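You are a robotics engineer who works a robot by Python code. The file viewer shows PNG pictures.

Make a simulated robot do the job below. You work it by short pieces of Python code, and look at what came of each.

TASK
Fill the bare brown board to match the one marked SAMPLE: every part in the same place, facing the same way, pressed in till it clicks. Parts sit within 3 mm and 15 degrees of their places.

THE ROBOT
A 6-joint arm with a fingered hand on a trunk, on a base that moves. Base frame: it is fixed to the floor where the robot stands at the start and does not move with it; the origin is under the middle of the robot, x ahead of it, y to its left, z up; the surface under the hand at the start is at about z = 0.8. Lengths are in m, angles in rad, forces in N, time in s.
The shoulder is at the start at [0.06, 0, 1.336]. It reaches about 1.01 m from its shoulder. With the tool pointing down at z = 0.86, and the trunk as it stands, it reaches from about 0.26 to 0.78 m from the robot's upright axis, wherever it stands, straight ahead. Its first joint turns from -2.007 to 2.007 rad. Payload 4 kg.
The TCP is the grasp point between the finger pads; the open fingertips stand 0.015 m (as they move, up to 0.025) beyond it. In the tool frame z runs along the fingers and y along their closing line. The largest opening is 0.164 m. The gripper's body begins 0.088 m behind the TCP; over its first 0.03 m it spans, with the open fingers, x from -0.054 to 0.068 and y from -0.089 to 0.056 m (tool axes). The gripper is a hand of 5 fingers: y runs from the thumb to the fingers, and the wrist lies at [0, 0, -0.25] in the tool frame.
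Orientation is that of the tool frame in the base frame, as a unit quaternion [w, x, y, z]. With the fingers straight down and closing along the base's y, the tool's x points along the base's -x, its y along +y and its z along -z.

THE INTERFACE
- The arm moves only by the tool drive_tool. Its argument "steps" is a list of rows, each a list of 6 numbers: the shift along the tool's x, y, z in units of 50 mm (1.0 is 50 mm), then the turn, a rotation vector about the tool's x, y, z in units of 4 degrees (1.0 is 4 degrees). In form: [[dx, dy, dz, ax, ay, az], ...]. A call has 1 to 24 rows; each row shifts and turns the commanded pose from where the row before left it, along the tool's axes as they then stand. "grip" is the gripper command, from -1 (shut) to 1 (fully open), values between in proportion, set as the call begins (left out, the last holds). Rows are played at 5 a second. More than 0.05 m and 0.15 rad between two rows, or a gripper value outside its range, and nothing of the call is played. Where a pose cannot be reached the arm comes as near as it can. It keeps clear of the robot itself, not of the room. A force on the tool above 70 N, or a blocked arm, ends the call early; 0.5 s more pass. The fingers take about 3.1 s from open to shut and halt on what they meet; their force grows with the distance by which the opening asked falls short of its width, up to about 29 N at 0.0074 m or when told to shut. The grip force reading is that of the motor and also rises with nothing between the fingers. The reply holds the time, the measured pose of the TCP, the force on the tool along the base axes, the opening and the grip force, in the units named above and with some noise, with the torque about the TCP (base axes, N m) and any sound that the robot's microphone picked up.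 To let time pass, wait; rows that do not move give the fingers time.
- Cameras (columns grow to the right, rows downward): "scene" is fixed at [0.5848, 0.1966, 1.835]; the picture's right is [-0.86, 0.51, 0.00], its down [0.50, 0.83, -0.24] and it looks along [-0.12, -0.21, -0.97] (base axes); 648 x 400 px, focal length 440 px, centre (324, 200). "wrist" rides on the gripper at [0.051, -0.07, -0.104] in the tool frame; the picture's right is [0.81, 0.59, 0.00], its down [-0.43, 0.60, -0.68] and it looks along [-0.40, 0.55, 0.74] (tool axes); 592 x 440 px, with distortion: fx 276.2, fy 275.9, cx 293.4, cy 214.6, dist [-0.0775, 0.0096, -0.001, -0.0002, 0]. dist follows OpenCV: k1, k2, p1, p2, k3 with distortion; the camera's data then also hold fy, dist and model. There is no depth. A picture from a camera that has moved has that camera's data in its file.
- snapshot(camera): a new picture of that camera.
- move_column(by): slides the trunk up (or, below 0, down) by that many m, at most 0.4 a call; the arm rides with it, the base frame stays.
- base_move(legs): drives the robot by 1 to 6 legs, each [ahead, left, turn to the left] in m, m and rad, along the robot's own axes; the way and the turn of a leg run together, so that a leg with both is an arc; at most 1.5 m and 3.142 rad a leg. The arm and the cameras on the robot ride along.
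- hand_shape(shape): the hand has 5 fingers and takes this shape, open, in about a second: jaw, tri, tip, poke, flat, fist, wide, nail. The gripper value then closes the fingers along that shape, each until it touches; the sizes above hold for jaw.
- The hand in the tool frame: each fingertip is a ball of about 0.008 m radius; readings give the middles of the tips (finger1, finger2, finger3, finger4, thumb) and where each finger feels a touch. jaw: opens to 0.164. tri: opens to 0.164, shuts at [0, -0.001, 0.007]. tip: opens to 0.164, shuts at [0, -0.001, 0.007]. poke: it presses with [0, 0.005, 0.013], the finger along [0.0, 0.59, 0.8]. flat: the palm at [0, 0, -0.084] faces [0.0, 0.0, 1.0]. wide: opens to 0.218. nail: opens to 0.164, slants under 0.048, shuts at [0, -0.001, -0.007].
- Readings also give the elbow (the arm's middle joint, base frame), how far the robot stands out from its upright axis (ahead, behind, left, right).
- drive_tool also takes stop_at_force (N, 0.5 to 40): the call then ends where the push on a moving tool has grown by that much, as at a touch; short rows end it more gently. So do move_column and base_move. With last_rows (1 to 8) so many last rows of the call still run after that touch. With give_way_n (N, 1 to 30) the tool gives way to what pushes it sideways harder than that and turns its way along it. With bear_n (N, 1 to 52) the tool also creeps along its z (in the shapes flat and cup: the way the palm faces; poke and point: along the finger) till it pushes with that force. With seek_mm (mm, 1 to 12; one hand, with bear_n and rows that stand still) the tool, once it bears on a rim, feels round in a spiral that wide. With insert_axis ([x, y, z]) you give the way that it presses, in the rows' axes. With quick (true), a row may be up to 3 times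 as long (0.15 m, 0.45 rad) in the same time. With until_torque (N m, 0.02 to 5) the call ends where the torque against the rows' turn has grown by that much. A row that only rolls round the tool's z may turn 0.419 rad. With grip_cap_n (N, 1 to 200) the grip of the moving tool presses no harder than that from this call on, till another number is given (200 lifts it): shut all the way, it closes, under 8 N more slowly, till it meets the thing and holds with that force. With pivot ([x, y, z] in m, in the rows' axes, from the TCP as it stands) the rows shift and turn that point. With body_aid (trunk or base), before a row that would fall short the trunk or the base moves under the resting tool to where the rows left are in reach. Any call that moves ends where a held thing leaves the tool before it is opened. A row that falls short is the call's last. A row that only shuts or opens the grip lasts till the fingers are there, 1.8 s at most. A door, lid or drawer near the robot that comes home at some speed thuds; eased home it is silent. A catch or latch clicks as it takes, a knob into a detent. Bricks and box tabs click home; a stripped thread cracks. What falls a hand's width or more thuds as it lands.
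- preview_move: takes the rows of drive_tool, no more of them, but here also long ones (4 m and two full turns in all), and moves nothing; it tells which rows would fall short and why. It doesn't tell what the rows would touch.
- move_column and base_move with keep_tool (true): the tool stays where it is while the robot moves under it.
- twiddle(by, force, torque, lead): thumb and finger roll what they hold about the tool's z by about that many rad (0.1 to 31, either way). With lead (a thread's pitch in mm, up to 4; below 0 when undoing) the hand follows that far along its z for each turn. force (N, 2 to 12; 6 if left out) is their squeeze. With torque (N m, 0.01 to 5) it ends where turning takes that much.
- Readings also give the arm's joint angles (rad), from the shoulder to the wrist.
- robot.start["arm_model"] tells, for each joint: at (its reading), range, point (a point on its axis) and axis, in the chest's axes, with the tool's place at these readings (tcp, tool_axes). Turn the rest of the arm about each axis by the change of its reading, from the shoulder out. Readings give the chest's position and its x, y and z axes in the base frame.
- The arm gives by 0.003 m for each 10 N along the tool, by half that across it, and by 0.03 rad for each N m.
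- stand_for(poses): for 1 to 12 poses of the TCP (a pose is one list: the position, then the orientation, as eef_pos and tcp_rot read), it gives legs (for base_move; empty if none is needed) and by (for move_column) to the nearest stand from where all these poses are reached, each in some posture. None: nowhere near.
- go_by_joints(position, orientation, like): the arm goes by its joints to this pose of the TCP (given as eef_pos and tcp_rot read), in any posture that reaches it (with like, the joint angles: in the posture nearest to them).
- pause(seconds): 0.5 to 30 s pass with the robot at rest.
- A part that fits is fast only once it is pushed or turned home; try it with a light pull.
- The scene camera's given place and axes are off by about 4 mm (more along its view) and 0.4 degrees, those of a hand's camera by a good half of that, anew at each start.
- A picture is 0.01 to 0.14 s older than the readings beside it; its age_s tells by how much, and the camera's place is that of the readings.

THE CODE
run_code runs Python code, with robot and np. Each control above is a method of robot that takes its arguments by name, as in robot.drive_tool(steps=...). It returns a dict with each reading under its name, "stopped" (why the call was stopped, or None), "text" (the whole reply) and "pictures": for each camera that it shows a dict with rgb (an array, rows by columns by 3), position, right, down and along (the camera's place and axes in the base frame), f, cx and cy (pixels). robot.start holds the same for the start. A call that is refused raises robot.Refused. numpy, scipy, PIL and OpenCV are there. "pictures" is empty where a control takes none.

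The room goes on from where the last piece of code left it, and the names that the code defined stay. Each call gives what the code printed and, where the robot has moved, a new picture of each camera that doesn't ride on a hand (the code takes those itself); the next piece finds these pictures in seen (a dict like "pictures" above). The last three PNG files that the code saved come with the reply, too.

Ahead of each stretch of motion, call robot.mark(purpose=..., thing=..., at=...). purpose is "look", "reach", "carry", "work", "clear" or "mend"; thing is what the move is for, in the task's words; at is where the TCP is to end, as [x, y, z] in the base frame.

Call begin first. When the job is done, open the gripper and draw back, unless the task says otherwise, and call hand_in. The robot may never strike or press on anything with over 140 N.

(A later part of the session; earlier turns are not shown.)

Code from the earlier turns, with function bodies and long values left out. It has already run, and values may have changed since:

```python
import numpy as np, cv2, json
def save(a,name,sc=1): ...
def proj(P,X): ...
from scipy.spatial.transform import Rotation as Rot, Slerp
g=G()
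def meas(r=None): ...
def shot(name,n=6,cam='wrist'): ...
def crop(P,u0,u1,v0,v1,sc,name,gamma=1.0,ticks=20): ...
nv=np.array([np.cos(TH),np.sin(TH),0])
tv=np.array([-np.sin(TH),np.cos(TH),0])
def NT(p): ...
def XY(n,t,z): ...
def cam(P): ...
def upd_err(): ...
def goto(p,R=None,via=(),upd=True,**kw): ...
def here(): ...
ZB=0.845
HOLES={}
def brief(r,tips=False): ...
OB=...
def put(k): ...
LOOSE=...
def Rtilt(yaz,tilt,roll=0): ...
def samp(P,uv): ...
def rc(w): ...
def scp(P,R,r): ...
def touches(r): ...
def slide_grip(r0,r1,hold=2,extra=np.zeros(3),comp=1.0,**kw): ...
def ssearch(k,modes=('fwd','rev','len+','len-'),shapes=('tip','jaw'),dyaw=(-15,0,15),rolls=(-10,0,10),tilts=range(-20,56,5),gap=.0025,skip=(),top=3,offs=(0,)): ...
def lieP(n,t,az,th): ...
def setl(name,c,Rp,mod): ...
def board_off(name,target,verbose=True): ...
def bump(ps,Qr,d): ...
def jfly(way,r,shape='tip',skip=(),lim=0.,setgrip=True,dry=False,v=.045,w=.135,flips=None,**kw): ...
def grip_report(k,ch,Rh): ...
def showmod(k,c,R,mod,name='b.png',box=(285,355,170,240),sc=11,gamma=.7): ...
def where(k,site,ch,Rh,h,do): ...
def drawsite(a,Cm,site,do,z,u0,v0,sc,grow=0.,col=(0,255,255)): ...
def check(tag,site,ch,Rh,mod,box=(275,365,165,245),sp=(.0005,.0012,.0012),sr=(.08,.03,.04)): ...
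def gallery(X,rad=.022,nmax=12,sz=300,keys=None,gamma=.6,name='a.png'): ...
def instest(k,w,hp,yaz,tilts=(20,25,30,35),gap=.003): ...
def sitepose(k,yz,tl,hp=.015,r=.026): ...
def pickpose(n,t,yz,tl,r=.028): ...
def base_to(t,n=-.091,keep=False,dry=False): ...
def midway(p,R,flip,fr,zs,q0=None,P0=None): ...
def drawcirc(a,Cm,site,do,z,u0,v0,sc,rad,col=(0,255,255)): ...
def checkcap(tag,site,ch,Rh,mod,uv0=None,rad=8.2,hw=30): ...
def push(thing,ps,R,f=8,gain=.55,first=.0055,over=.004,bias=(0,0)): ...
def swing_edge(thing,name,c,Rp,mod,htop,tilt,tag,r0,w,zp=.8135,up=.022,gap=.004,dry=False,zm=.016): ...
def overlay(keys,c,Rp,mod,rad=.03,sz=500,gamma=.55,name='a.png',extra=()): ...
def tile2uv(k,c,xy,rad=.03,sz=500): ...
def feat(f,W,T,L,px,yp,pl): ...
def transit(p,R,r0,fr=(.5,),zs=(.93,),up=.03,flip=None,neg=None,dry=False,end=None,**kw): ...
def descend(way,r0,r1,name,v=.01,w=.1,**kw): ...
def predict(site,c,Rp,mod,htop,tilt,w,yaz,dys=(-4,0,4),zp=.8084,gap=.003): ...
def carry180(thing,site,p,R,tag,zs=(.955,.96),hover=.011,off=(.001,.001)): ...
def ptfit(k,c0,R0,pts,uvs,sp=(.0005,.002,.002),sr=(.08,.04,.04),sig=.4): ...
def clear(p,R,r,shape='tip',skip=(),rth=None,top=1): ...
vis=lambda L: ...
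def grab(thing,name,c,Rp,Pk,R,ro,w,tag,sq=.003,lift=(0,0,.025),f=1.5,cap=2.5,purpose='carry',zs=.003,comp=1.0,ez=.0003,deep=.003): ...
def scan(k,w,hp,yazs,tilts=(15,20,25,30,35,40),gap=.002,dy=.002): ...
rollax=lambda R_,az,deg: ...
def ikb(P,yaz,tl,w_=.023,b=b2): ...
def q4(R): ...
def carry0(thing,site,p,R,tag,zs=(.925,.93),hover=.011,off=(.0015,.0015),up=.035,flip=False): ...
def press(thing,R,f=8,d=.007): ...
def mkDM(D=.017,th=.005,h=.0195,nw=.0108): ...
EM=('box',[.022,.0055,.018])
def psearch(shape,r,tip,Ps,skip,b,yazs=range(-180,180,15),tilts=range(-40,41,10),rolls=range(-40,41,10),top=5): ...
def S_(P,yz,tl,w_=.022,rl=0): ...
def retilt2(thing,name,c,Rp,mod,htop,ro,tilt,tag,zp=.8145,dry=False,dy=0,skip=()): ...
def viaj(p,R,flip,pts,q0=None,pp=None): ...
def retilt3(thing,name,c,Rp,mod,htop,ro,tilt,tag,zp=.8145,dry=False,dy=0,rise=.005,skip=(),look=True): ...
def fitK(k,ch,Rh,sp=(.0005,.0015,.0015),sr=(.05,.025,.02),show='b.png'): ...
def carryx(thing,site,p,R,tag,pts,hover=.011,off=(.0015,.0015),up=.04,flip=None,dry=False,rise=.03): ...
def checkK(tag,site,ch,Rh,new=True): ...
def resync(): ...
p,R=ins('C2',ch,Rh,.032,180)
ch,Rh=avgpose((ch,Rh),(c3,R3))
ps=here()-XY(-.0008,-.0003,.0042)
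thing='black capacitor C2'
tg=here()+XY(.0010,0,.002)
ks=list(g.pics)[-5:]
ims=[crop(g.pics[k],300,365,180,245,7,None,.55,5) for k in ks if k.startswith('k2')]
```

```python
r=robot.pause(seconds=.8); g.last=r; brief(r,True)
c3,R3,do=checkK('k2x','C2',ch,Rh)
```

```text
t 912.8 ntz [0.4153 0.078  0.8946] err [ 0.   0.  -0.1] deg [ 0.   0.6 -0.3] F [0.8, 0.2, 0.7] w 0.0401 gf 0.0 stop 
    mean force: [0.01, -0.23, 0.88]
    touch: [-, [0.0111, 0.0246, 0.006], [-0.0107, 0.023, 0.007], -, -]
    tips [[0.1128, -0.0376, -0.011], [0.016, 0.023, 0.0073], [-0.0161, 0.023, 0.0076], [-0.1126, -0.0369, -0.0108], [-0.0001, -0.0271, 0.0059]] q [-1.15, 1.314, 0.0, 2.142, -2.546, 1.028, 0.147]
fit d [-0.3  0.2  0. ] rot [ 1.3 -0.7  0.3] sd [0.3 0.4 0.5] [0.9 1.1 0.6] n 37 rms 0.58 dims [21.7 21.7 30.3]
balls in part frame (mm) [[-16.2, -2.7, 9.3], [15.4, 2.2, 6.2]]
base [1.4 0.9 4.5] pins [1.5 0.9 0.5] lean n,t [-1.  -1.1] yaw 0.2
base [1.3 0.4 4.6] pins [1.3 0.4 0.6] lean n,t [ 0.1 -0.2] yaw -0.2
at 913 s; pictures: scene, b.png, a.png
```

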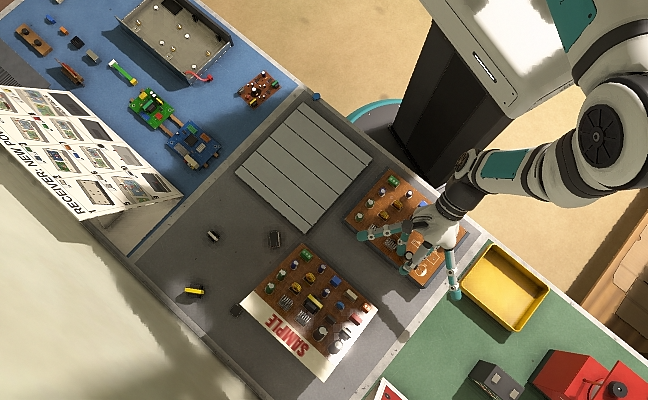

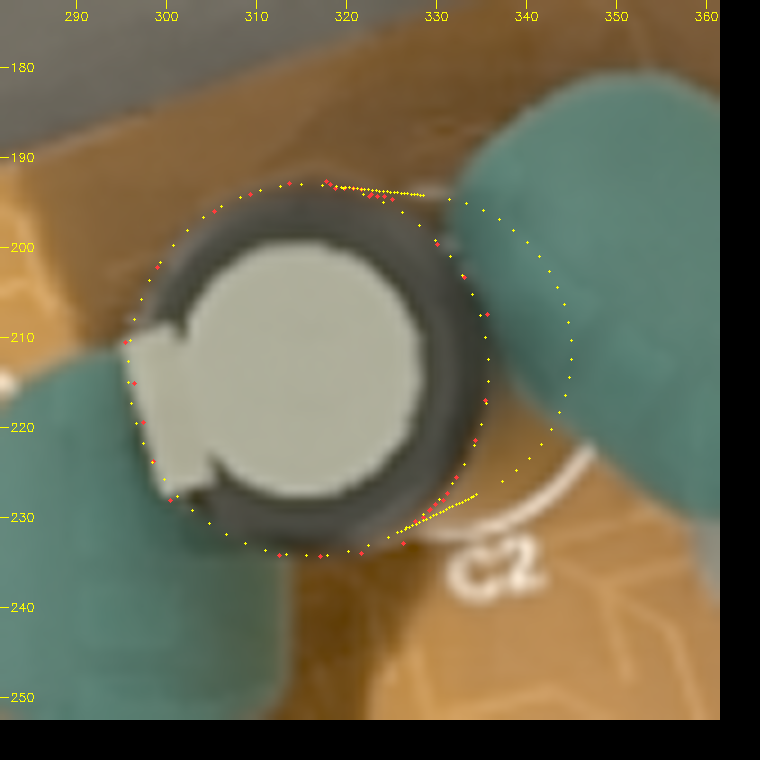

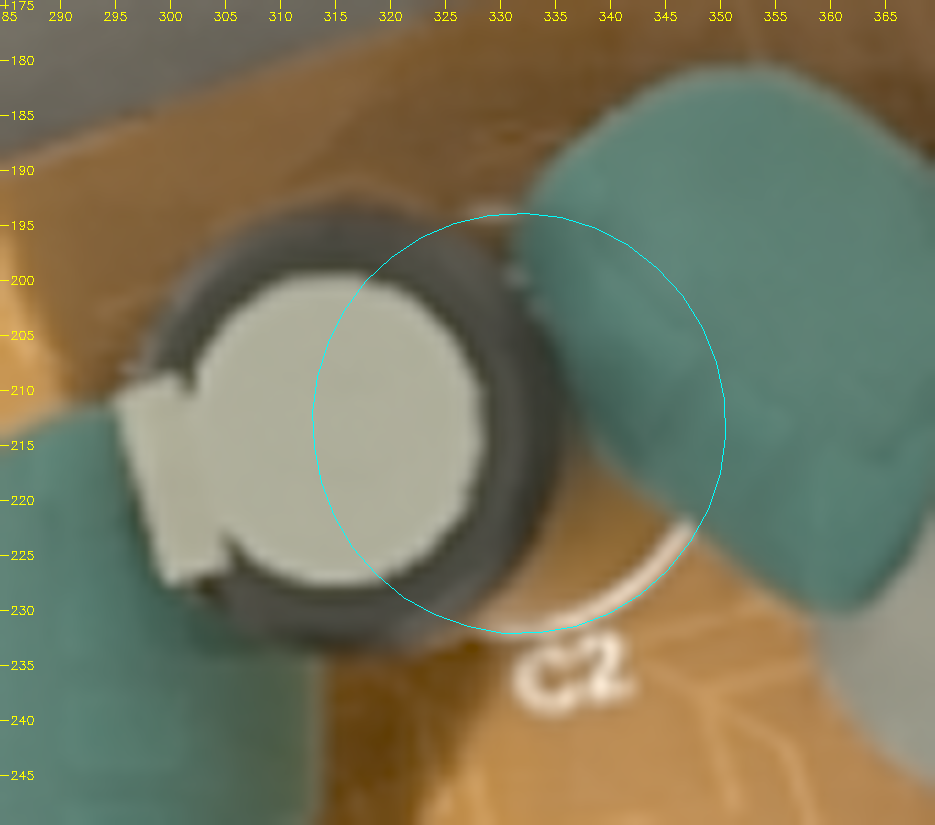

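```python
P=shot('k2w',24)
def enh(P,u0,u1,v0,v1,sc=16,lo=5,hi=80,ch_=None):
    a=P['rgb'][v0:v1,u0:u1].astype(np.float32)
    a=cv2.resize(a,None,fx=sc,fy=sc,interpolation=cv2.INTER_CUBIC)
    l=np.percentile(a,lo,axis=(0,1)); h=np.percentile(a,hi,axis=(0,1))
    return (np.clip((a-l)/(h-l),0,1)*255).astype(np.uint8)
a=enh(g.pics['k2w'],318,352,204,238,16,3,85); b=enh(g.pics['k2z'],316,350,202,236,16,3,85)
print(g.pics['k2w']['rgb'].dtype)
save(np.hstack([b,a]),'a.png')
a=enh(g.pics['k2w'],312,346,182,208,16,3,92); b=enh(g.pics['k2z'],310,344,180,206,16,3,92)
save(np.hstack([b,a]),'b.png')
```

```text
uint8
at 913 s; pictures: a.png, b.png
```

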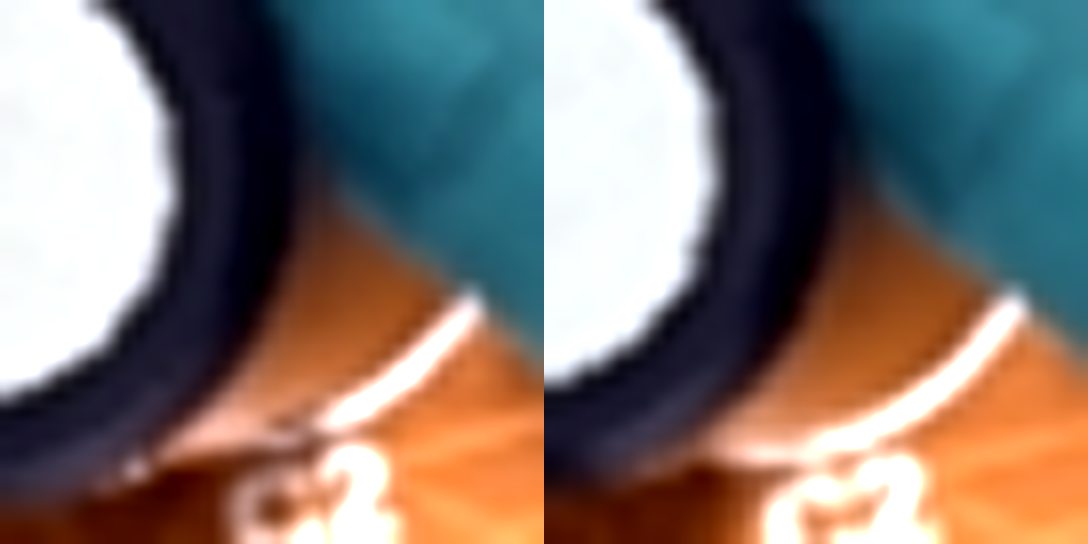

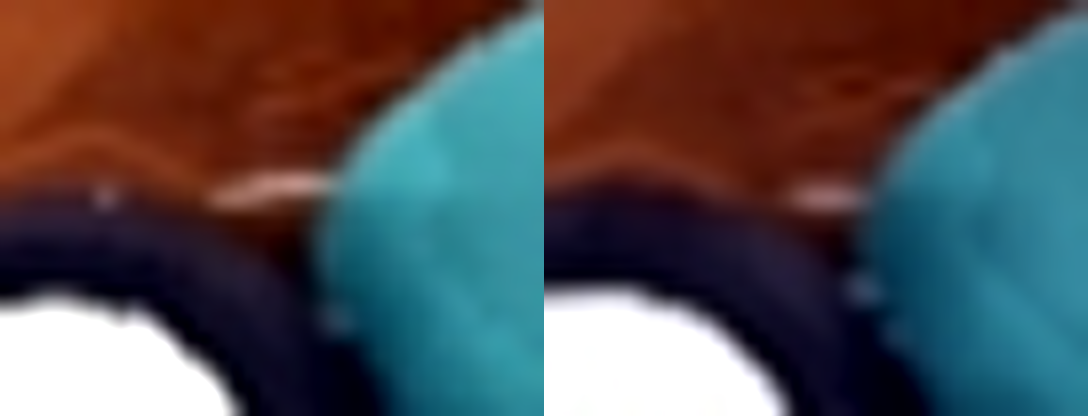

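```python
def polar(k,site,z,r0=.006,r1=.015,a0=-180,a1=180):
    Cm=cam(k); d=board_off(k,site,False); n,t,_=HOLES[site]
    th=np.radians(np.arange(a0,a1,.5)); rr=np.arange(r0,r1,.00003)
    X=XY(n,t,ZB+z)+d+rr[:,None,None]*(np.cos(th)[None,:,None]*nv+np.sin(th)[None,:,None]*tv)
    return samp(Cm,proj(Cm,X.reshape(-1,3)).reshape(len(rr),len(th),2)),np.degrees(th),rr,d
out=[]
for k in('k2z','k2w'):
    im,th,rr,d=polar(k,'C2',.0043,a0=150,a1=400); print(k,NT(d)*1e3)
    im=im.astype(np.float32); a=np.clip((im-[60,40,20])/[110,90,70],0,1)*255; a=np.ascontiguousarray(a.astype(np.uint8))
    for x in range(150,400,30): cv2.putText(a,str(x),(int((x-150)*2),12),0,.4,(0,255,255))
    for y in range(7,15): cv2.putText(a,str(y),(0,int((y-6)/.03)+4),0,.4,(0,255,255))
    a[int((10.85-6)/.03),::6]=(0,255,0)
    out.append(a)
save(cv2.resize(np.vstack(out),None,fx=1.6,fy=1.6),'a.png')
```

```text
k2z [1.0162 1.9234 0.    ]
k2w [1.771  0.5393 0.    ]
at 913 s; pictures: a.png
```

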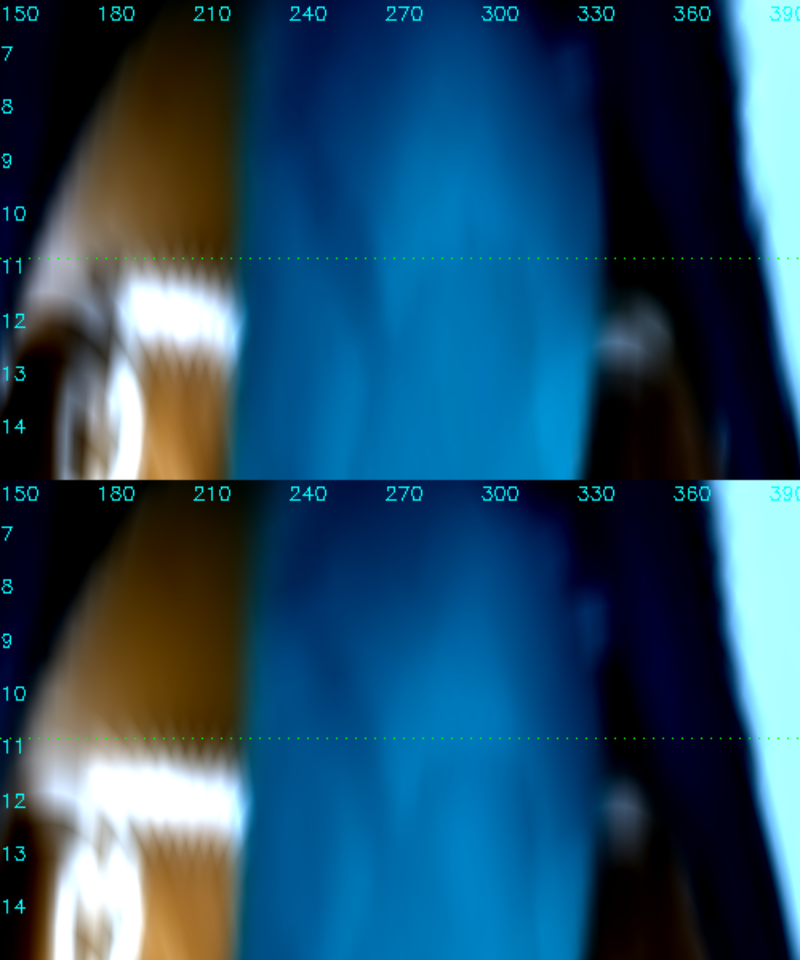

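```python
robot.mark(purpose='work',thing=thing,at=list(ps))
z0=meas()[0][2]
r=goto(here()+XY(-.0002,0,-.006),R,v=.001,stop_at_force=2.5,upd=False); g.R=R
print('vs seat',(NT(meas()[0]-ps)*1e3).round(1))
c3,R3,do=checkK('k2v','C2',ch,Rh); print(NT(do)*1e3)
```

```text
t 914.4 ntz [0.4154 0.0789 0.8922] err [-0.2  0.9 -2.5] deg [ 0.   0.6 -0.3] F [0.7, -0.3, 2.3] w 0.0391 gf 0.0 stop stopped in row 5: the force on the tool changed by as much a
    touch: [-, [0.0107, 0.0216, 0.0066], [-0.0121, 0.0212, 0.0067], -, -]
vs seat [1.6 0.1 2.3]
fit d [ 0.2 -0.4 -0.2] rot [-0.5 -0.4  0.1] sd [0.3 0.4 0.5] [0.5 0.9 0.6] n 41 rms 0.61 dims [21.7 21.7 30.3]
balls in part frame (mm) [[-15.9, -2.8, 9.1], [16.1, 3.0, 8.3]]
base [0.6 0.7 2.8] pins [ 0.5  0.7 -1.2] lean n,t [ 0.7 -0.4] yaw -0.2
base [0.6 0.8 2.3] pins [ 0.6  0.8 -1.7] lean n,t [ 0.2 -0.2] yaw -0.3
[2.5073 1.0427 0.    ]
at 914 s; pictures: scene, b.png, a.png
```

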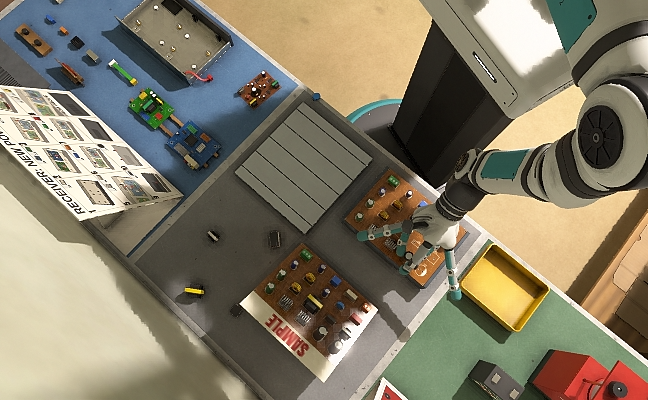

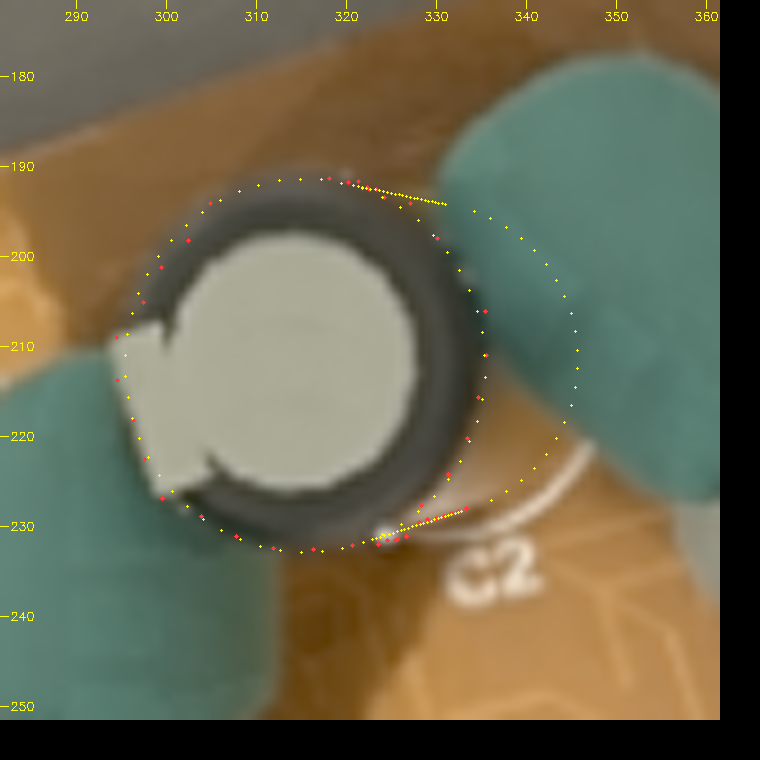

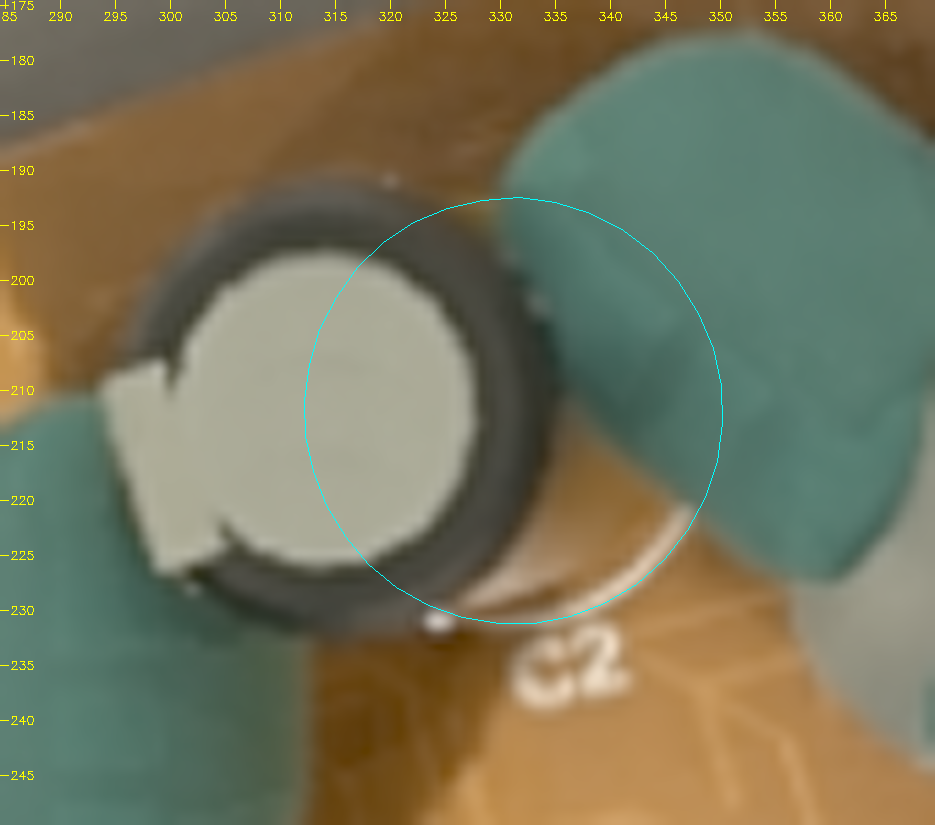

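```python
r=press(thing,R)
c3,R3,do=checkK('k2u','C2',ch,Rh); print(NT(do)*1e3)
```

```text
t 916.4 ntz [0.4161 0.0796 0.892 ] err [ 0.4  0.9 -0.2] deg [ 0.   0.3 -0.3] F [1.2, 0.5, 3.1] w 0.0399 gf 0.0 stop stopped in row 7: the force on the tool changed by as much a
    touch: [-, [0.0102, 0.025, 0.006], [-0.0111, 0.0225, 0.0079], -, -]
    heard: snap
sank 0.2 SNAP
fit d [ 0.1 -0.2 -0.2] rot [ 2.4 -1.9  0.4] sd [0.3 0.4 0.5] [0.8 1.6 0.8] n 38 rms 0.7 dims [21.7 21.7 30.3]
balls in part frame (mm) [[-16.2, -0.8, 9.3], [17.0, 2.3, 5.5]]
base [2.  1.2 2.4] pins [ 2.1  1.4 -1.6] lean n,t [-1.8 -2.3] yaw 1.0
base [1.4 0.8 2.1] pins [ 1.4  0.8 -1.9] lean n,t [ 0.2 -0.2] yaw -0.2
[2.2745 1.8283 0.    ]
at 916 s; pictures: scene, b.png, a.png
```

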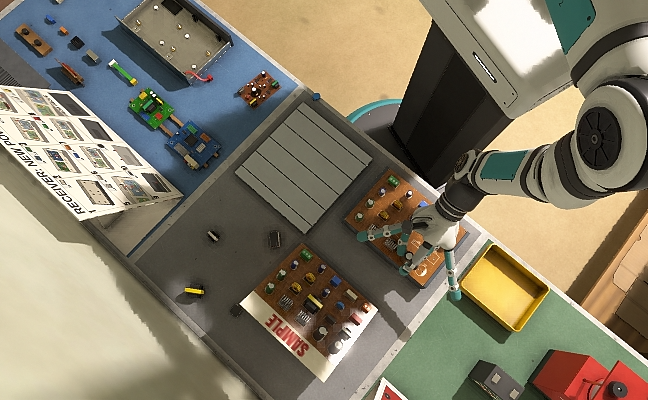

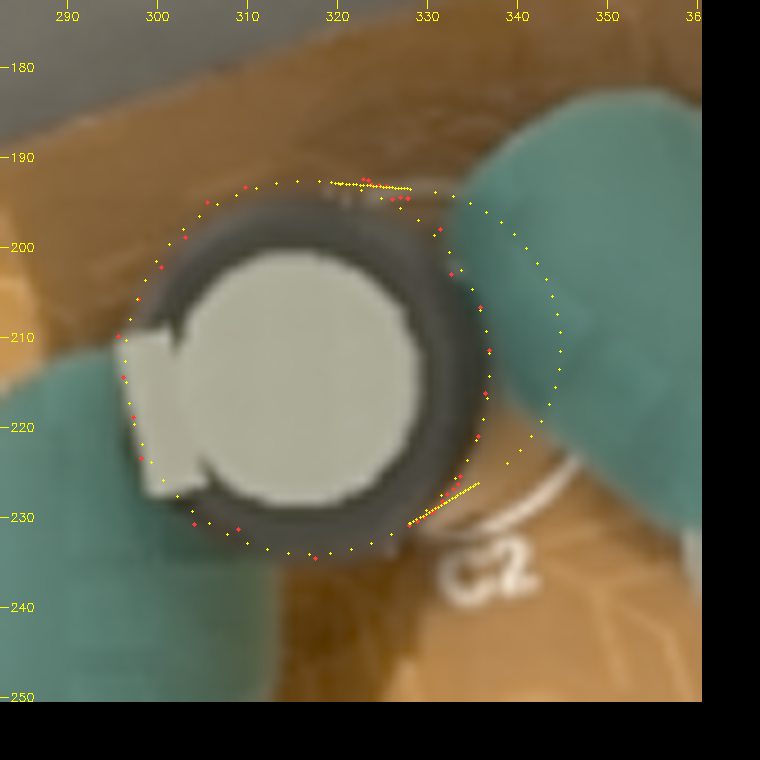

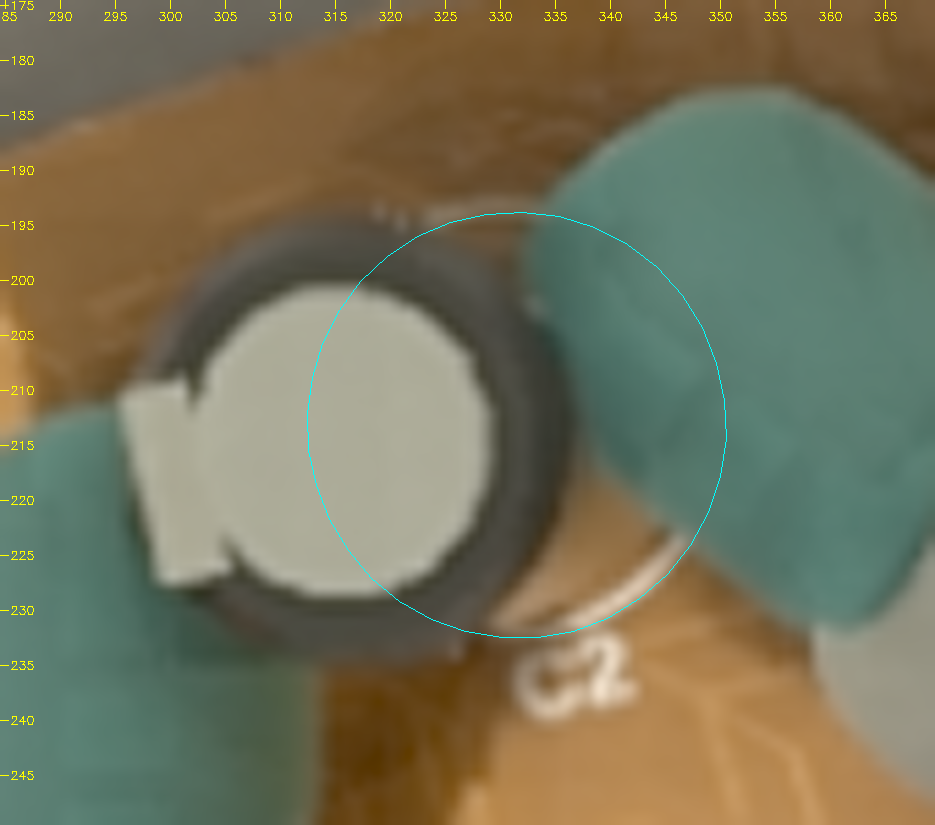

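```python
p_,R_=meas()
print(g.rf, rc(.022), NT(p_))
tips=np.array(g.last['fingertips']); print([NT(p_+R_@x) for x in tips[1:3]])
for k in('bQ3','bQ3c'): print(k,NT(OB[k][0]),OB[k][2])
pp=p_+R_@tips[1:3].mean(0)
for r_ in(rc(.022)-.0005,rc(.022)+.0015,rc(.022)+.003):
    for dz in(0,.005,.01,.02):
        q=scp(pp-do+[0,0,dz],R_,r_); print(round(r_,4),dz,clear(q,R_,r_,top=3))
a=crop(g.pics['k2u'],200,460,120,320,4,None,.7,20); save(a,'a.png')
```

```text
0.027312925170068027 0.03231292517006803 [0.4161 0.0796 0.892 ]
[array([0.4061, 0.06  , 0.8721]), array([0.4026, 0.0932, 0.8695])]
bQ3 [0.404  0.0292 0.8599] [0.006  0.0115 0.0148]
bQ3c [0.3957 0.0292 0.8535] [0.0023 0.0052 0.0085]
0.0318 0 [(-0.3, 'bQ3', 'f2'), (11.7, 'bQ3c', 'f2'), (17.2, 'bC11', 'f3')]
0.0318 0.005 [(2.2, 'bQ3', 'f2'), (15.9, 'bQ3c', 'f2'), (21.0, 'bC11', 'f3')]
0.0318 0.01 [(6.4, 'bQ3', 'f2'), (20.3, 'bQ3c', 'f2'), (25.1, 'bC11', 'f3')]
0.0318 0.02 [(13.5, 'bQ3', 'f2'), (28.0, 'bQ3c', 'f2'), (34.0, 'bC11', 'f3')]
0.0338 0 [(-1.2, 'bQ3', 'f2'), (11.4, 'bQ3c', 'f2'), (17.3, 'holder', 'f3')]
0.0338 0.005 [(1.8, 'bQ3', 'f2'), (15.6, 'bQ3c', 'f2'), (21.5, 'bC11', 'f3')]
0.0338 0.01 [(6.3, 'bQ3', 'f2'), (19.9, 'bQ3c', 'f2'), (25.7, 'bC11', 'f3')]
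0.0338 0.02 [(12.8, 'bQ3', 'f2'), (27.4, 'bQ3c', 'f2'), (34.6, 'bC11', 'f3')]
0.0353 0 [(-1.9, 'bQ3', 'f2'), (11.1, 'bQ3c', 'f2'), (17.3, 'holder', 'f3')]
0.0353 0.005 [(1.6, 'bQ3', 'f2'), (15.5, 'bQ3c', 'f2'), (21.9, 'bC11', 'f3')]
0.0353 0.01 [(5.6, 'bQ3', 'f2'), (19.4, 'bQ3c', 'f2'), (26.2, 'bC11', 'f3')]
0.0353 0.02 [(12.3, 'bQ3', 'f2'), (27.0, 'bQ3c', 'f2'), (35.1, 'bC11', 'f3')]
at 916 s; pictures: a.png
```

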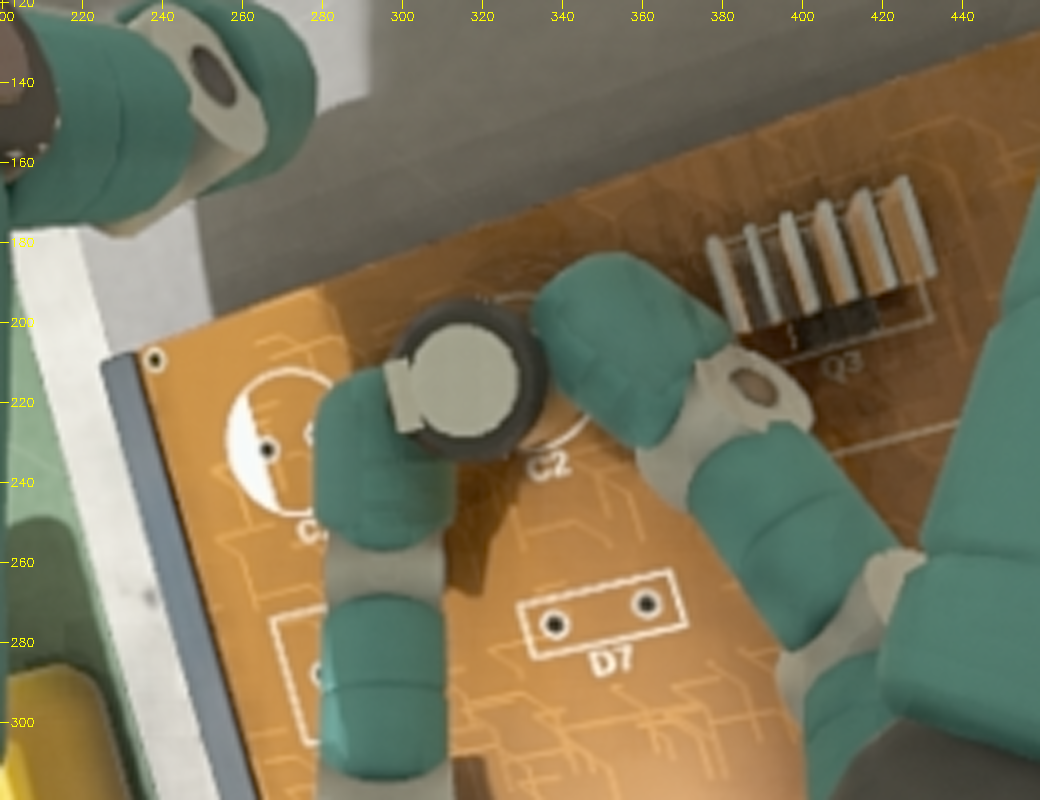

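```python
f=max(0,g.last['wrist_force'][2]); robot.mark(purpose='clear',thing=thing,at=list(here()+[0,0,.03]))
rb=rc(.022)+.002; ra=(g.rf+rb)/2
r=slide_grip(g.rf,ra,hold=2,comp=1.35,extra=np.array([0,0,f*.00025]))
r=slide_grip(ra,rb,hold=3,comp=1.1,extra=XY(0,.0002,.0008))
print(np.array(r['fingertips'])[1:3]*1e3, .588e3*rb)
P=shot('k2t',4); save(crop(P,240,420,150,290,6,None,.7,20),'a.png')
```

```text
t 917.5 ntz [0.419  0.0818 0.893 ] err [-0.2  1.6 -2.5] deg [ 0.2  0.3 -0.3] F [-0.7, 1.2, 0.3] w 0.0469 gf 0.1 stop 
    mean force: [-0.71, 0.72, 1.59]
    touch: [-, [0.0097, 0.0279, 0.0058], [-0.0104, 0.0277, 0.0069], -, -]
t 918.8 ntz [0.4208 0.0801 0.8951] err [ 0.3 -0.9 -3.3] deg [ 0.1  0.4 -0.2] F [-0.6, 0.5, 0.7] w 0.0534 gf 0.1 stop 
    mean force: [-0.31, 1.06, 0.04]
    touch: [-, [0.0316, 0.0348, -0.0025], [-0.0107, 0.0282, 0.0069], -, -]
[[ 20.3  26.5   5.8]
 [-18.5  29.2   6.3]] 20.176000000000002
at 919 s; pictures: scene, a.png
```

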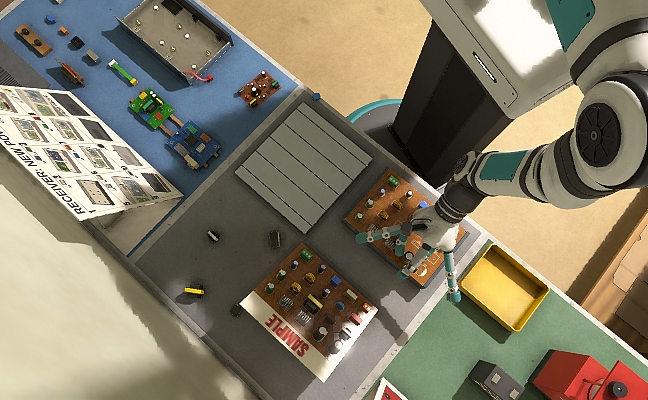

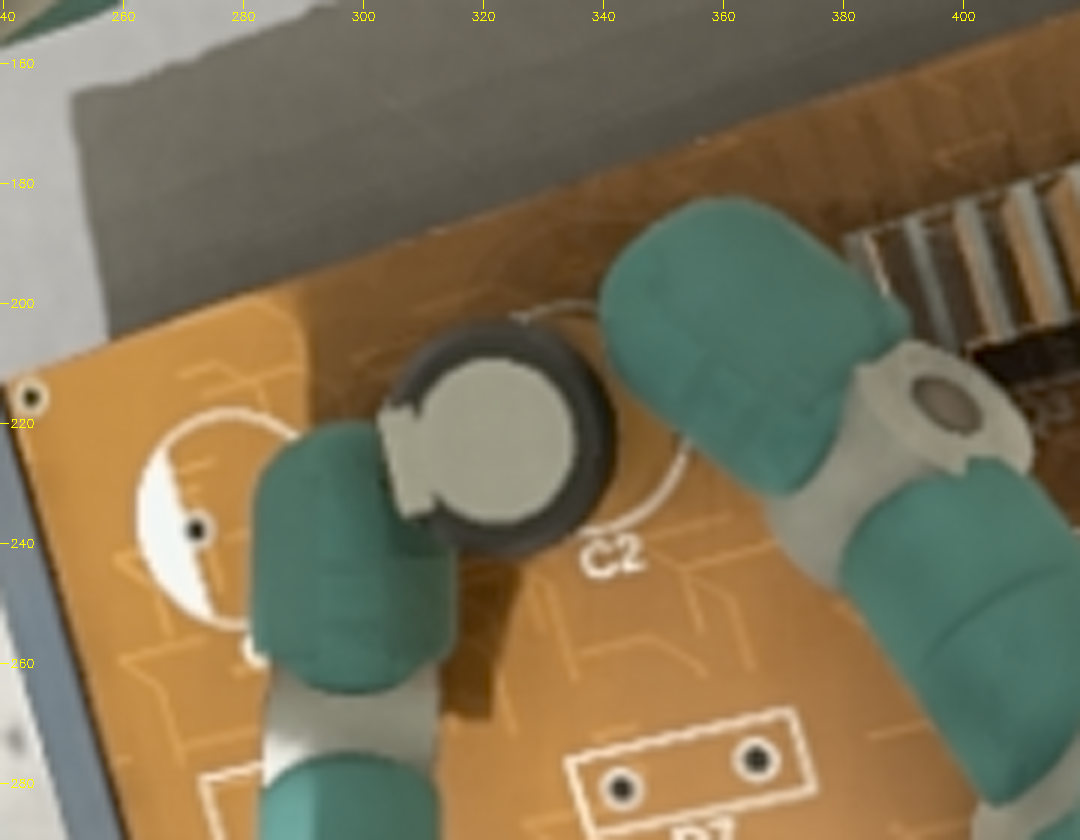

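```python
upd_err()
r=goto(here()+XY(0,.0022,.0015),g.R,v=.003,hold=2)
if not touches(r):
    r=goto(here()+XY(0,.0005,.03),g.R,via=[(here()+XY(0,.0003,.008),g.R)],v=.008)
    put('C2'); print('pop' in r['text'])
P=shot('k2s',4); save(crop(P,200,460,130,330,4,None,.7,20),'a.png')
```

```text
t 919.9 ntz [0.4204 0.0829 0.8985] err [-0.6  0.4  1.9] deg [ 0.1  0.4 -0.2] F [-0.5, 0.0, -0.3] w 0.0531 gf 0.1 stop 
    mean force: [-0.18, -0.01, 0.08]
t 921.4 ntz [0.42   0.0846 0.929 ] err [-0.7  1.   0.5] deg [ 0.1  0.4 -0.2] F [0.6, -0.1, 0.2] w 0.0531 gf 0.1 stop 
False
at 921 s; pictures: scene, a.png
```

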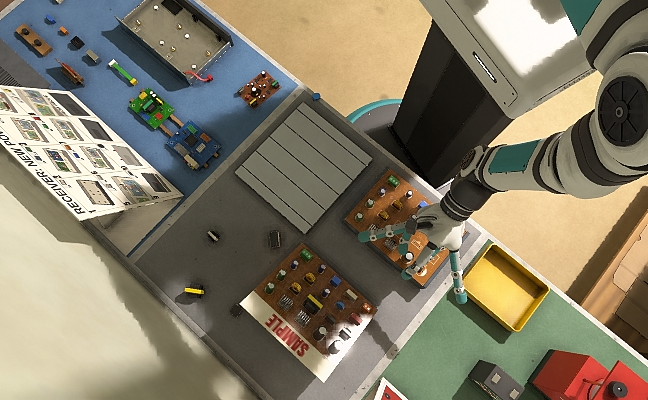

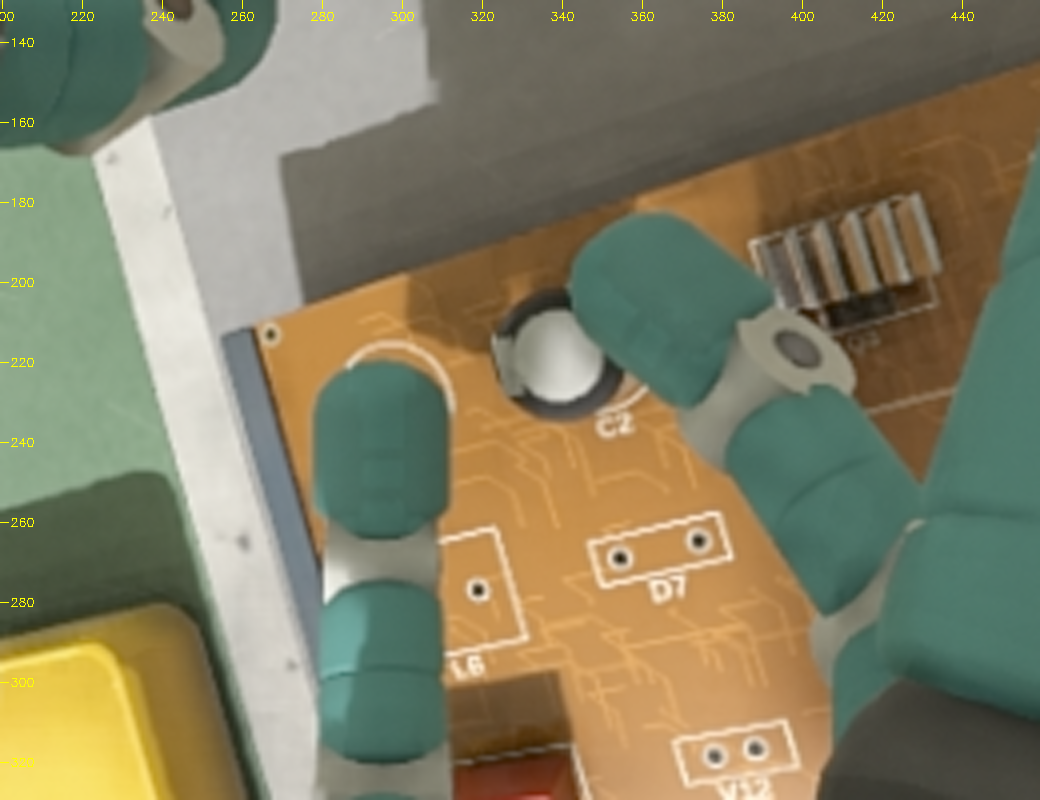

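```python
print(LOOSE); print(EM); print({k:(NT(OB[k][0]).round(4),OB[k][2]) for k in('lrect','ldisc','lbk1','ltrS','ltrB','sample','stand','stand2','wall','card','card2','card2b','sC5','sC10')})
```

```text
{'red': ('C11', np.float64(0.46212449480446777), np.float64(-0.3871894485916001), -147.17312028972933), 'hsR': ('Q4', 0.247, -0.386, -146), 'blR': ('C15', 0.302, -0.388, -48), 'grR': ('C10', 0.3438, -0.4152, 89), 'disc': ('V12', 0.572, -0.2828, 63), 'bk1': ('C2', 0.565, -0.183, -138), 'bk2': ('C1', 0.664, -0.216, -72), 'blF': ('C19', 0.6512, -0.3427, 90.9), 'rect': ('D7', np.float64(0.7399568265145677), np.float64(-0.13935827705551623), 92.60918456671604), 'orange': ('J16', 0.461, -0.072, -24), 'blC': ('C13', 0.491, -0.03, -40), 'cream': ('F17', 0.502, 0.016, 173), 'torB': ('L9', 0.441, -0.034, -85), 'grF': ('C5', np.float64(0.24504649050609975), np.float64(-0.09019346297517511), -72.81649278891827), 'hsF': ('Q4', 0.246, -0.0099, -102), 'torF': ('L14', 0.2492, 0.0925, 103)}
('box', [0.022, 0.0055, 0.018])
{'lrect': (array([ 0.74  , -0.1394,  0.8056]), array([0.011 , 0.0027, 0.009 ])), 'ldisc': (array([ 0.2206, -0.353 ,  0.803 ]), array([0.0086, 0.003 , 0.0097])), 'lbk1': (array([ 0.5678, -0.1808,  0.8106]), array([0.0106, 0.0106, 0.0163])), 'ltrS': (array([ 0.653 , -0.2925,  0.8135]), array([0.011 , 0.0125, 0.0135])), 'ltrB': (array([ 0.772, -0.24 ,  0.817]), array([0.014, 0.019, 0.018])), 'sample': (array([ 0.6234, -0.0128,  0.8649]), array([0.1025, 0.115 , 0.002 ])), 'stand': (array([ 0.6129, -0.0128,  0.8073]), array([0.0825, 0.106 , 0.014 ])), 'stand2': (array([ 0.6554, -0.0128,  0.8283]), array([0.04 , 0.106, 0.035])), 'wall': (array([ 0.865, -0.1  ,  1.195]), array([0.035, 1.1  , 0.405])), 'card': (array([ 0.73 , -0.609,  0.92 ]), array([0.1  , 0.191, 0.13 ])),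 'card2': (array([0.7295, 0.345 , 0.825 ]), array([0.1005, 0.155 , 0.035 ])), 'card2b': (array([0.736, 0.345, 0.955]), array([0.094, 0.155, 0.095])), 'sC5': (array([ 0.6501, -0.1033,  0.8941]), array([0.008 , 0.008 , 0.0125])), 'sC10': (array([ 0.6144, -0.1053,  0.8767]), array([0.008 , 0.008 , 0.0125]))}
at 921 s; pictures: none, as the robot has not moved
```

```python
P=shot('S921',10,'scene'); save(crop(P,170,330,215,345,6,None,.6,20),'a.png')
# which wrist pictures see the rect from close
Xr=XY(.744,-.136,.803); L=[]
for k,P_ in g.pics.items():
    try:
        if P_['rgb'].shape[1]!=592: continue
        Cm=cam(k); d=Xr-Cm['position']
        if d@Cm['along']<.05: continue
        uv=proj(Cm,Xr)
        if 20<uv[0]<570 and 20<uv[1]<420 and d@Cm['along']/np.linalg.norm(d)>.55: L.append((round(np.linalg.norm(d),3),k,uv.round(0),P_['r']['t']))
    except Exception as e: pass
L.sort(key=lambda x:x[0]); print(L[:14])
```

```text
[(np.float64(0.172), 'K7', array([444.,  24.]), 871.8), (np.float64(0.239), 'K6', array([414.,  47.]), 870.4), (np.float64(0.323), 'V2a', array([360., 410.]), 814.5), (np.float64(0.331), 'V2b', array([358., 397.]), 815.6), (np.float64(0.335), 'Q', array([346., 390.]), 58.8), (np.float64(0.336), 'V4', array([361., 418.]), 821.1), (np.float64(0.34), 'V3', array([363., 418.]), 819.9), (np.float64(0.34), 'V1', array([362., 397.]), 809.7), (np.float64(0.34), 'V5', array([361., 410.]), 822.5), (np.float64(0.352), 'E', array([440., 327.]), 15.2), (np.float64(0.355), 'B2', array([517., 298.]), 275.4), (np.float64(0.356), 'B3', array([520., 302.]), 278.6), (np.float64(0.36), 'D', array([435., 310.]), 12.3), (np.float64(0.36), 'Q3', array([315., 347.]), 63.5)]
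at 921 s; pictures: a.png
```

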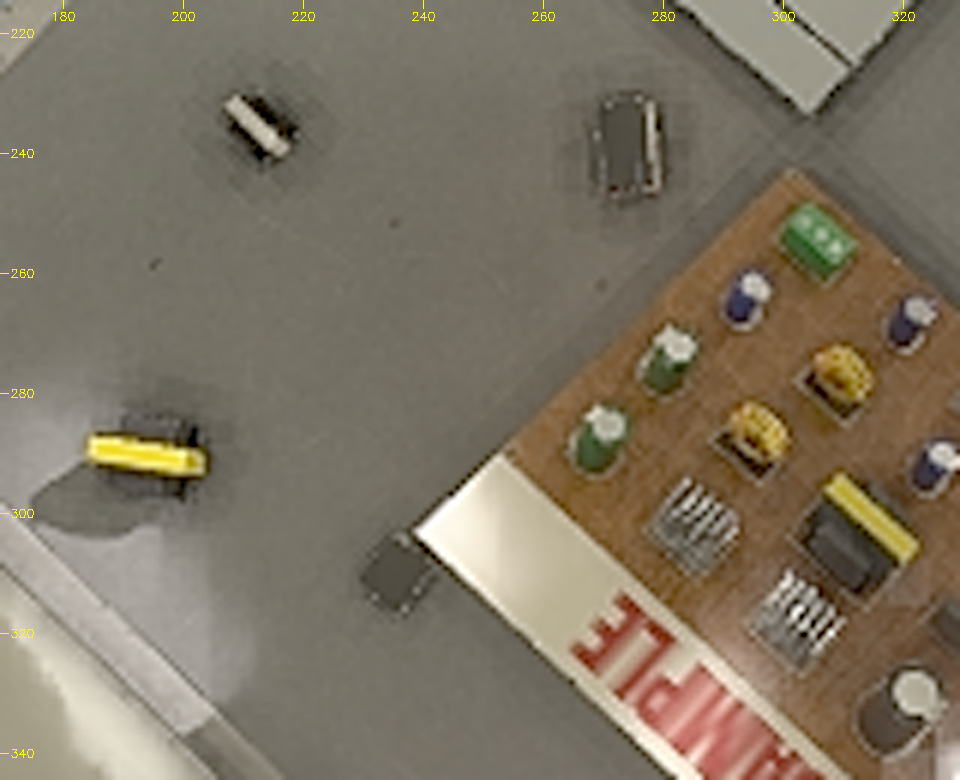

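```python
c,Rp=lieP(.744,-.136,93.5,.0055); setl('rect',c,Rp,EM); LOOSE['rect']=('D7',.744,-.136,93.5)
a=crop(g.pics['K7'],404,484,0,60,10,None,.6,10); 
b=crop(g.pics['K7'],300,560,0,200,4,None,.7,20)
save(a,'a.png'); save(b,'b.png')
ssearch('rect',modes=('fwd','rev','len+','len-'),shapes=('tip',),dyaw=(-20,-10,0,10,20),rolls=(-10,0,10),tilts=range(-20,56,5),gap=.002)
```

```text
rect fwd tip [(-20, -10, -10, 0, (-8.5, 'wall', 'f4')), (-20, -10, -5, 0, (-9.2, 'wall', 'f4')), (-20, -10, 0, 0, (-10.0, 'wall', 'f4'))]
rect rev tip [(20, 0, 15, 0, (-6.2, 'sample', 'th')), (20, 0, 20, 0, (-6.6, 'wall', 'f1')), (20, 0, 10, 0, (-6.8, 'sample', 'f4'))]
rect len+ tip [(0, -10, 20, 0, (-5.2, 'stand2', 'f3')), (0, -10, 25, 0, (-7.6, 'stand2', 'f3')), (10, 0, 20, 0, (-8.1, 'stand2', 'f3'))]
rect len- tip [(-10, 0, 10, 0, (-7.1, 'stand2', 'f1')), (-10, 10, 15, 0, (-6.1, 'wall', 'body')), (-10, 10, 10, 0, (-6.4, 'sample', 'f1'))]
at 921 s; pictures: a.png, b.png
```

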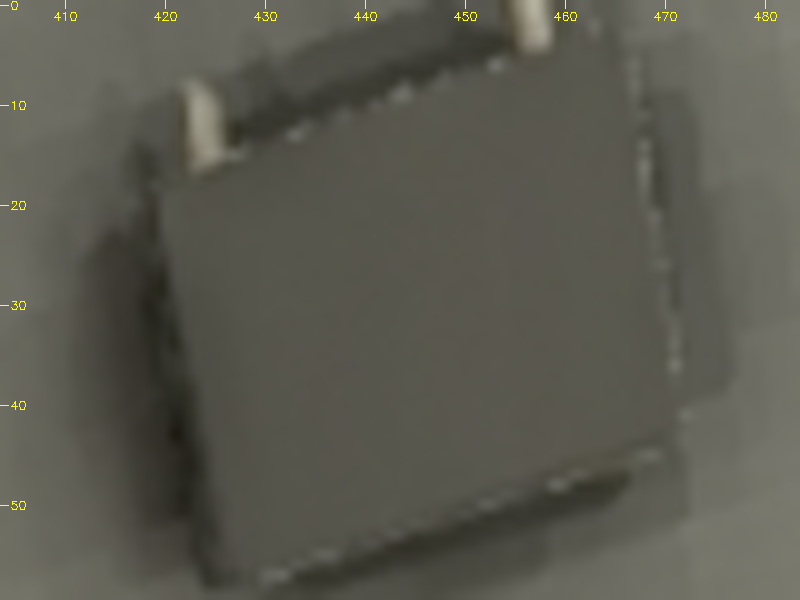

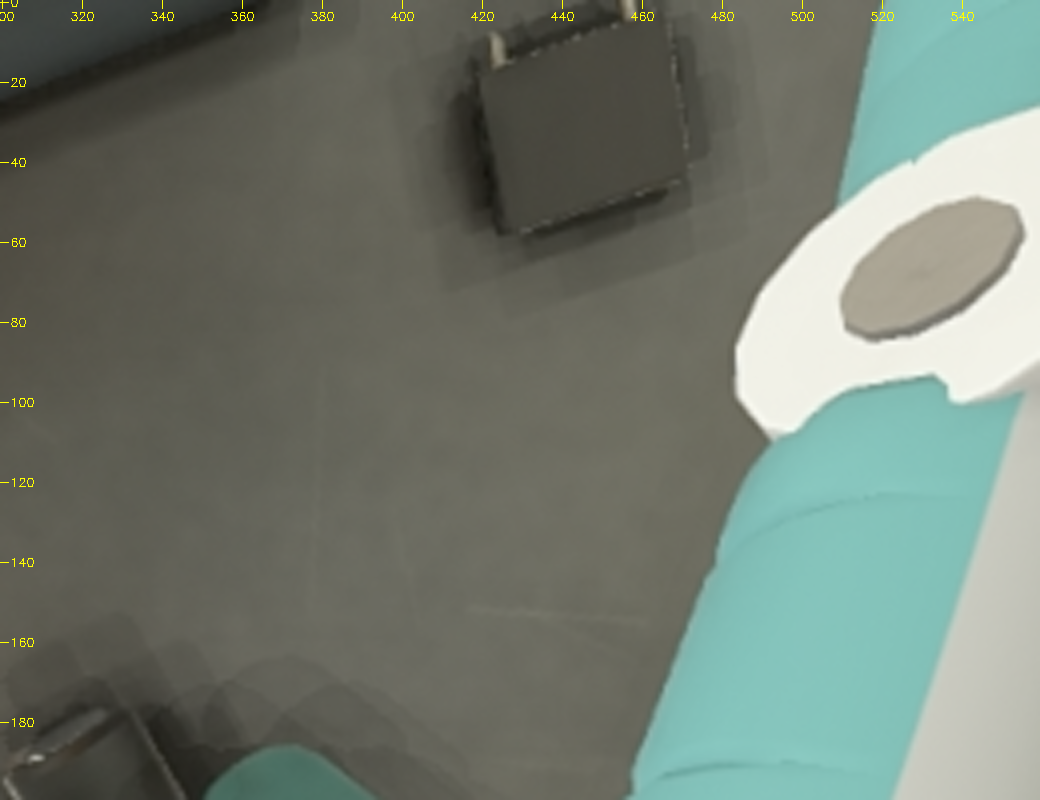

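```python
for yz in(3.5,93.5,183.5,-86.5):
    print('yaz',yz)
    for t_ in np.arange(-.17,-.40,-.02):
        row=[]
        for n_ in np.arange(.58,.761,.02):
            R_=Rtilt(yz,0); c_=clear(XY(n_,t_,.8165),R_,.028,'tip',skip=('lrect','table')); row.append('%5.0f'%c_[0])
        print('%.2f'%t_,' '.join(row))
scan('D7',.022,.012,(0,180),tilts=(15,20,25,30,35,40,45))
```

```text
yaz 3.5
-0.17    -8   -17    -7    -8   -19   -32   -44   -29    -9     9
-0.19    -8   -11    -8   -11   -19   -32   -44   -29    -9     5
-0.21    -8   -11    -7    -6   -15   -30   -30   -29   -18    -6
-0.23    -8   -11    -6    -4   -10   -10   -10   -10   -16   -16
-0.25     2     1    -4     3    10    10     6    -5   -17   -12
-0.27    13    -4   -14   -10     3    -2    -3    -8   -16   -14
-0.29     9    -2   -10   -10    -0   -20    -8    -1    -9    -0
-0.31     4    -2   -14   -12   -10   -17   -17   -17   -17   -17
-0.33    -8   -16    -8    -4   -15   -30   -37   -37   -37   -37
-0.35    -8   -16    -7    -3   -19   -35   -50   -52   -52   -52
-0.37    -8   -16    -7    -7   -23   -39   -55   -64   -64   -64
-0.39    -8   -16   -19   -25   -27   -43   -59   -75   -75   -75
yaz 93.5
-0.17    -7   -10   -10   -10   -10    -6    -6   -15   -35   -40
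-0.19    -8    -7     6    -3   -11    -0     5   -15   -35   -40
-0.21   -17    -7     4   -10   -18    -6     5   -15   -35   -40
-0.23    -3     3     8    -0   -11    -4     4   -15   -35   -40
-0.25     8     8     8   -10   -11     8     5   -15   -35   -40
-0.27     8     8     8   -10   -12     8     5   -15   -35   -40
-0.29     8     8     5     3     2     2     5   -15   -35   -40
-0.31     8     8    -4   -16   -10   -13    -2   -15   -35   -40
-0.33     7     7    -8   -12    -7   -11   -11   -15   -35   -40
-0.35    21     8    -1    -1    -0   -18   -31   -31   -35   -40
-0.37     8     2    -4   -20   -20   -21   -38   -51   -51   -51
-0.39   -12   -12   -18   -27   -40   -40   -41   -58   -71   -71
yaz 183.5
-0.17   -15   -24   -44   -36   -21    -6    -7    -3    -9   -29
-0.19    -8   -24   -44   -36   -21    -5     1    10    -9   -29
-0.21    -8   -24   -34   -34   -18    -2     9     0    -9   -29
-0.23    -5   -14   -14   -14   -14     2    -3   -14   -17   -29
-0.25     7     6     6     6     2    -8    -1   -11   -18   -29
-0.27    10     2     2     2    -6   -17    -7    -5    -9   -29
-0.29     8    -8   -17    -6    -5    -7     1     7    -9   -29
-0.31    -4   -13   -13   -13   -13   -20   -13   -13   -13   -29
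-0.33    -4   -24   -33   -33   -33   -33   -33   -33   -33   -33
-0.35    -4   -24   -44   -48   -48   -48   -48   -48   -48   -40
-0.37   -22   -24   -44   -57   -62   -62   -62   -62   -60   -46
-0.39   -42   -42   -44   -61   -71   -72   -72   -72   -66   -51
yaz -86.5
-0.17   -14    -7   -12   -14   -14   -14   -10   -11   -31   -42
-0.19    -5    -6    -3    -2     0     3     2   -11   -31   -42
-0.21   -12     3     8     8     0    -4    -0   -11   -31   -42
-0.23    -2     8     4     5     3    -0     8   -11   -31   -42
-0.25     8     3    -7    -8    -6    -8     1   -11   -31   -42
-0.27     8     3   -11   -16   -17   -10     2   -11   -31   -42
-0.29     8     8    -2    -3   -18   -11     0   -11   -31   -42
-0.31     8     8     8    -6   -12     2     9   -11   -31   -42
-0.33     8     8     8    -6   -15     3     9   -11   -31   -42
-0.35     8     8     8    -5    -5     3     7   -11   -31   -42
-0.37     1    -9    -9    -9    -9   -13   -13   -13   -31   -42
-0.39    -0   -20   -29   -29   -29   -29   -33   -33   -33   -42
0   2.5 Q3/f3  -0.3 Q3/f3  -1.8 Q3/f3  -3.3 Q3/f3  -5.1 Q3/f3  -8.4 Q3/f3 -11.0 Q3/f3
180  -9.1 C2/th -10.5 C2/th  -6.8 C2/th  -2.6 C2/th  -1.4 C11/f3  -4.6 C11/f3  -6.3 C11/f3
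at 921 s; pictures: none, as the robot has not moved
```

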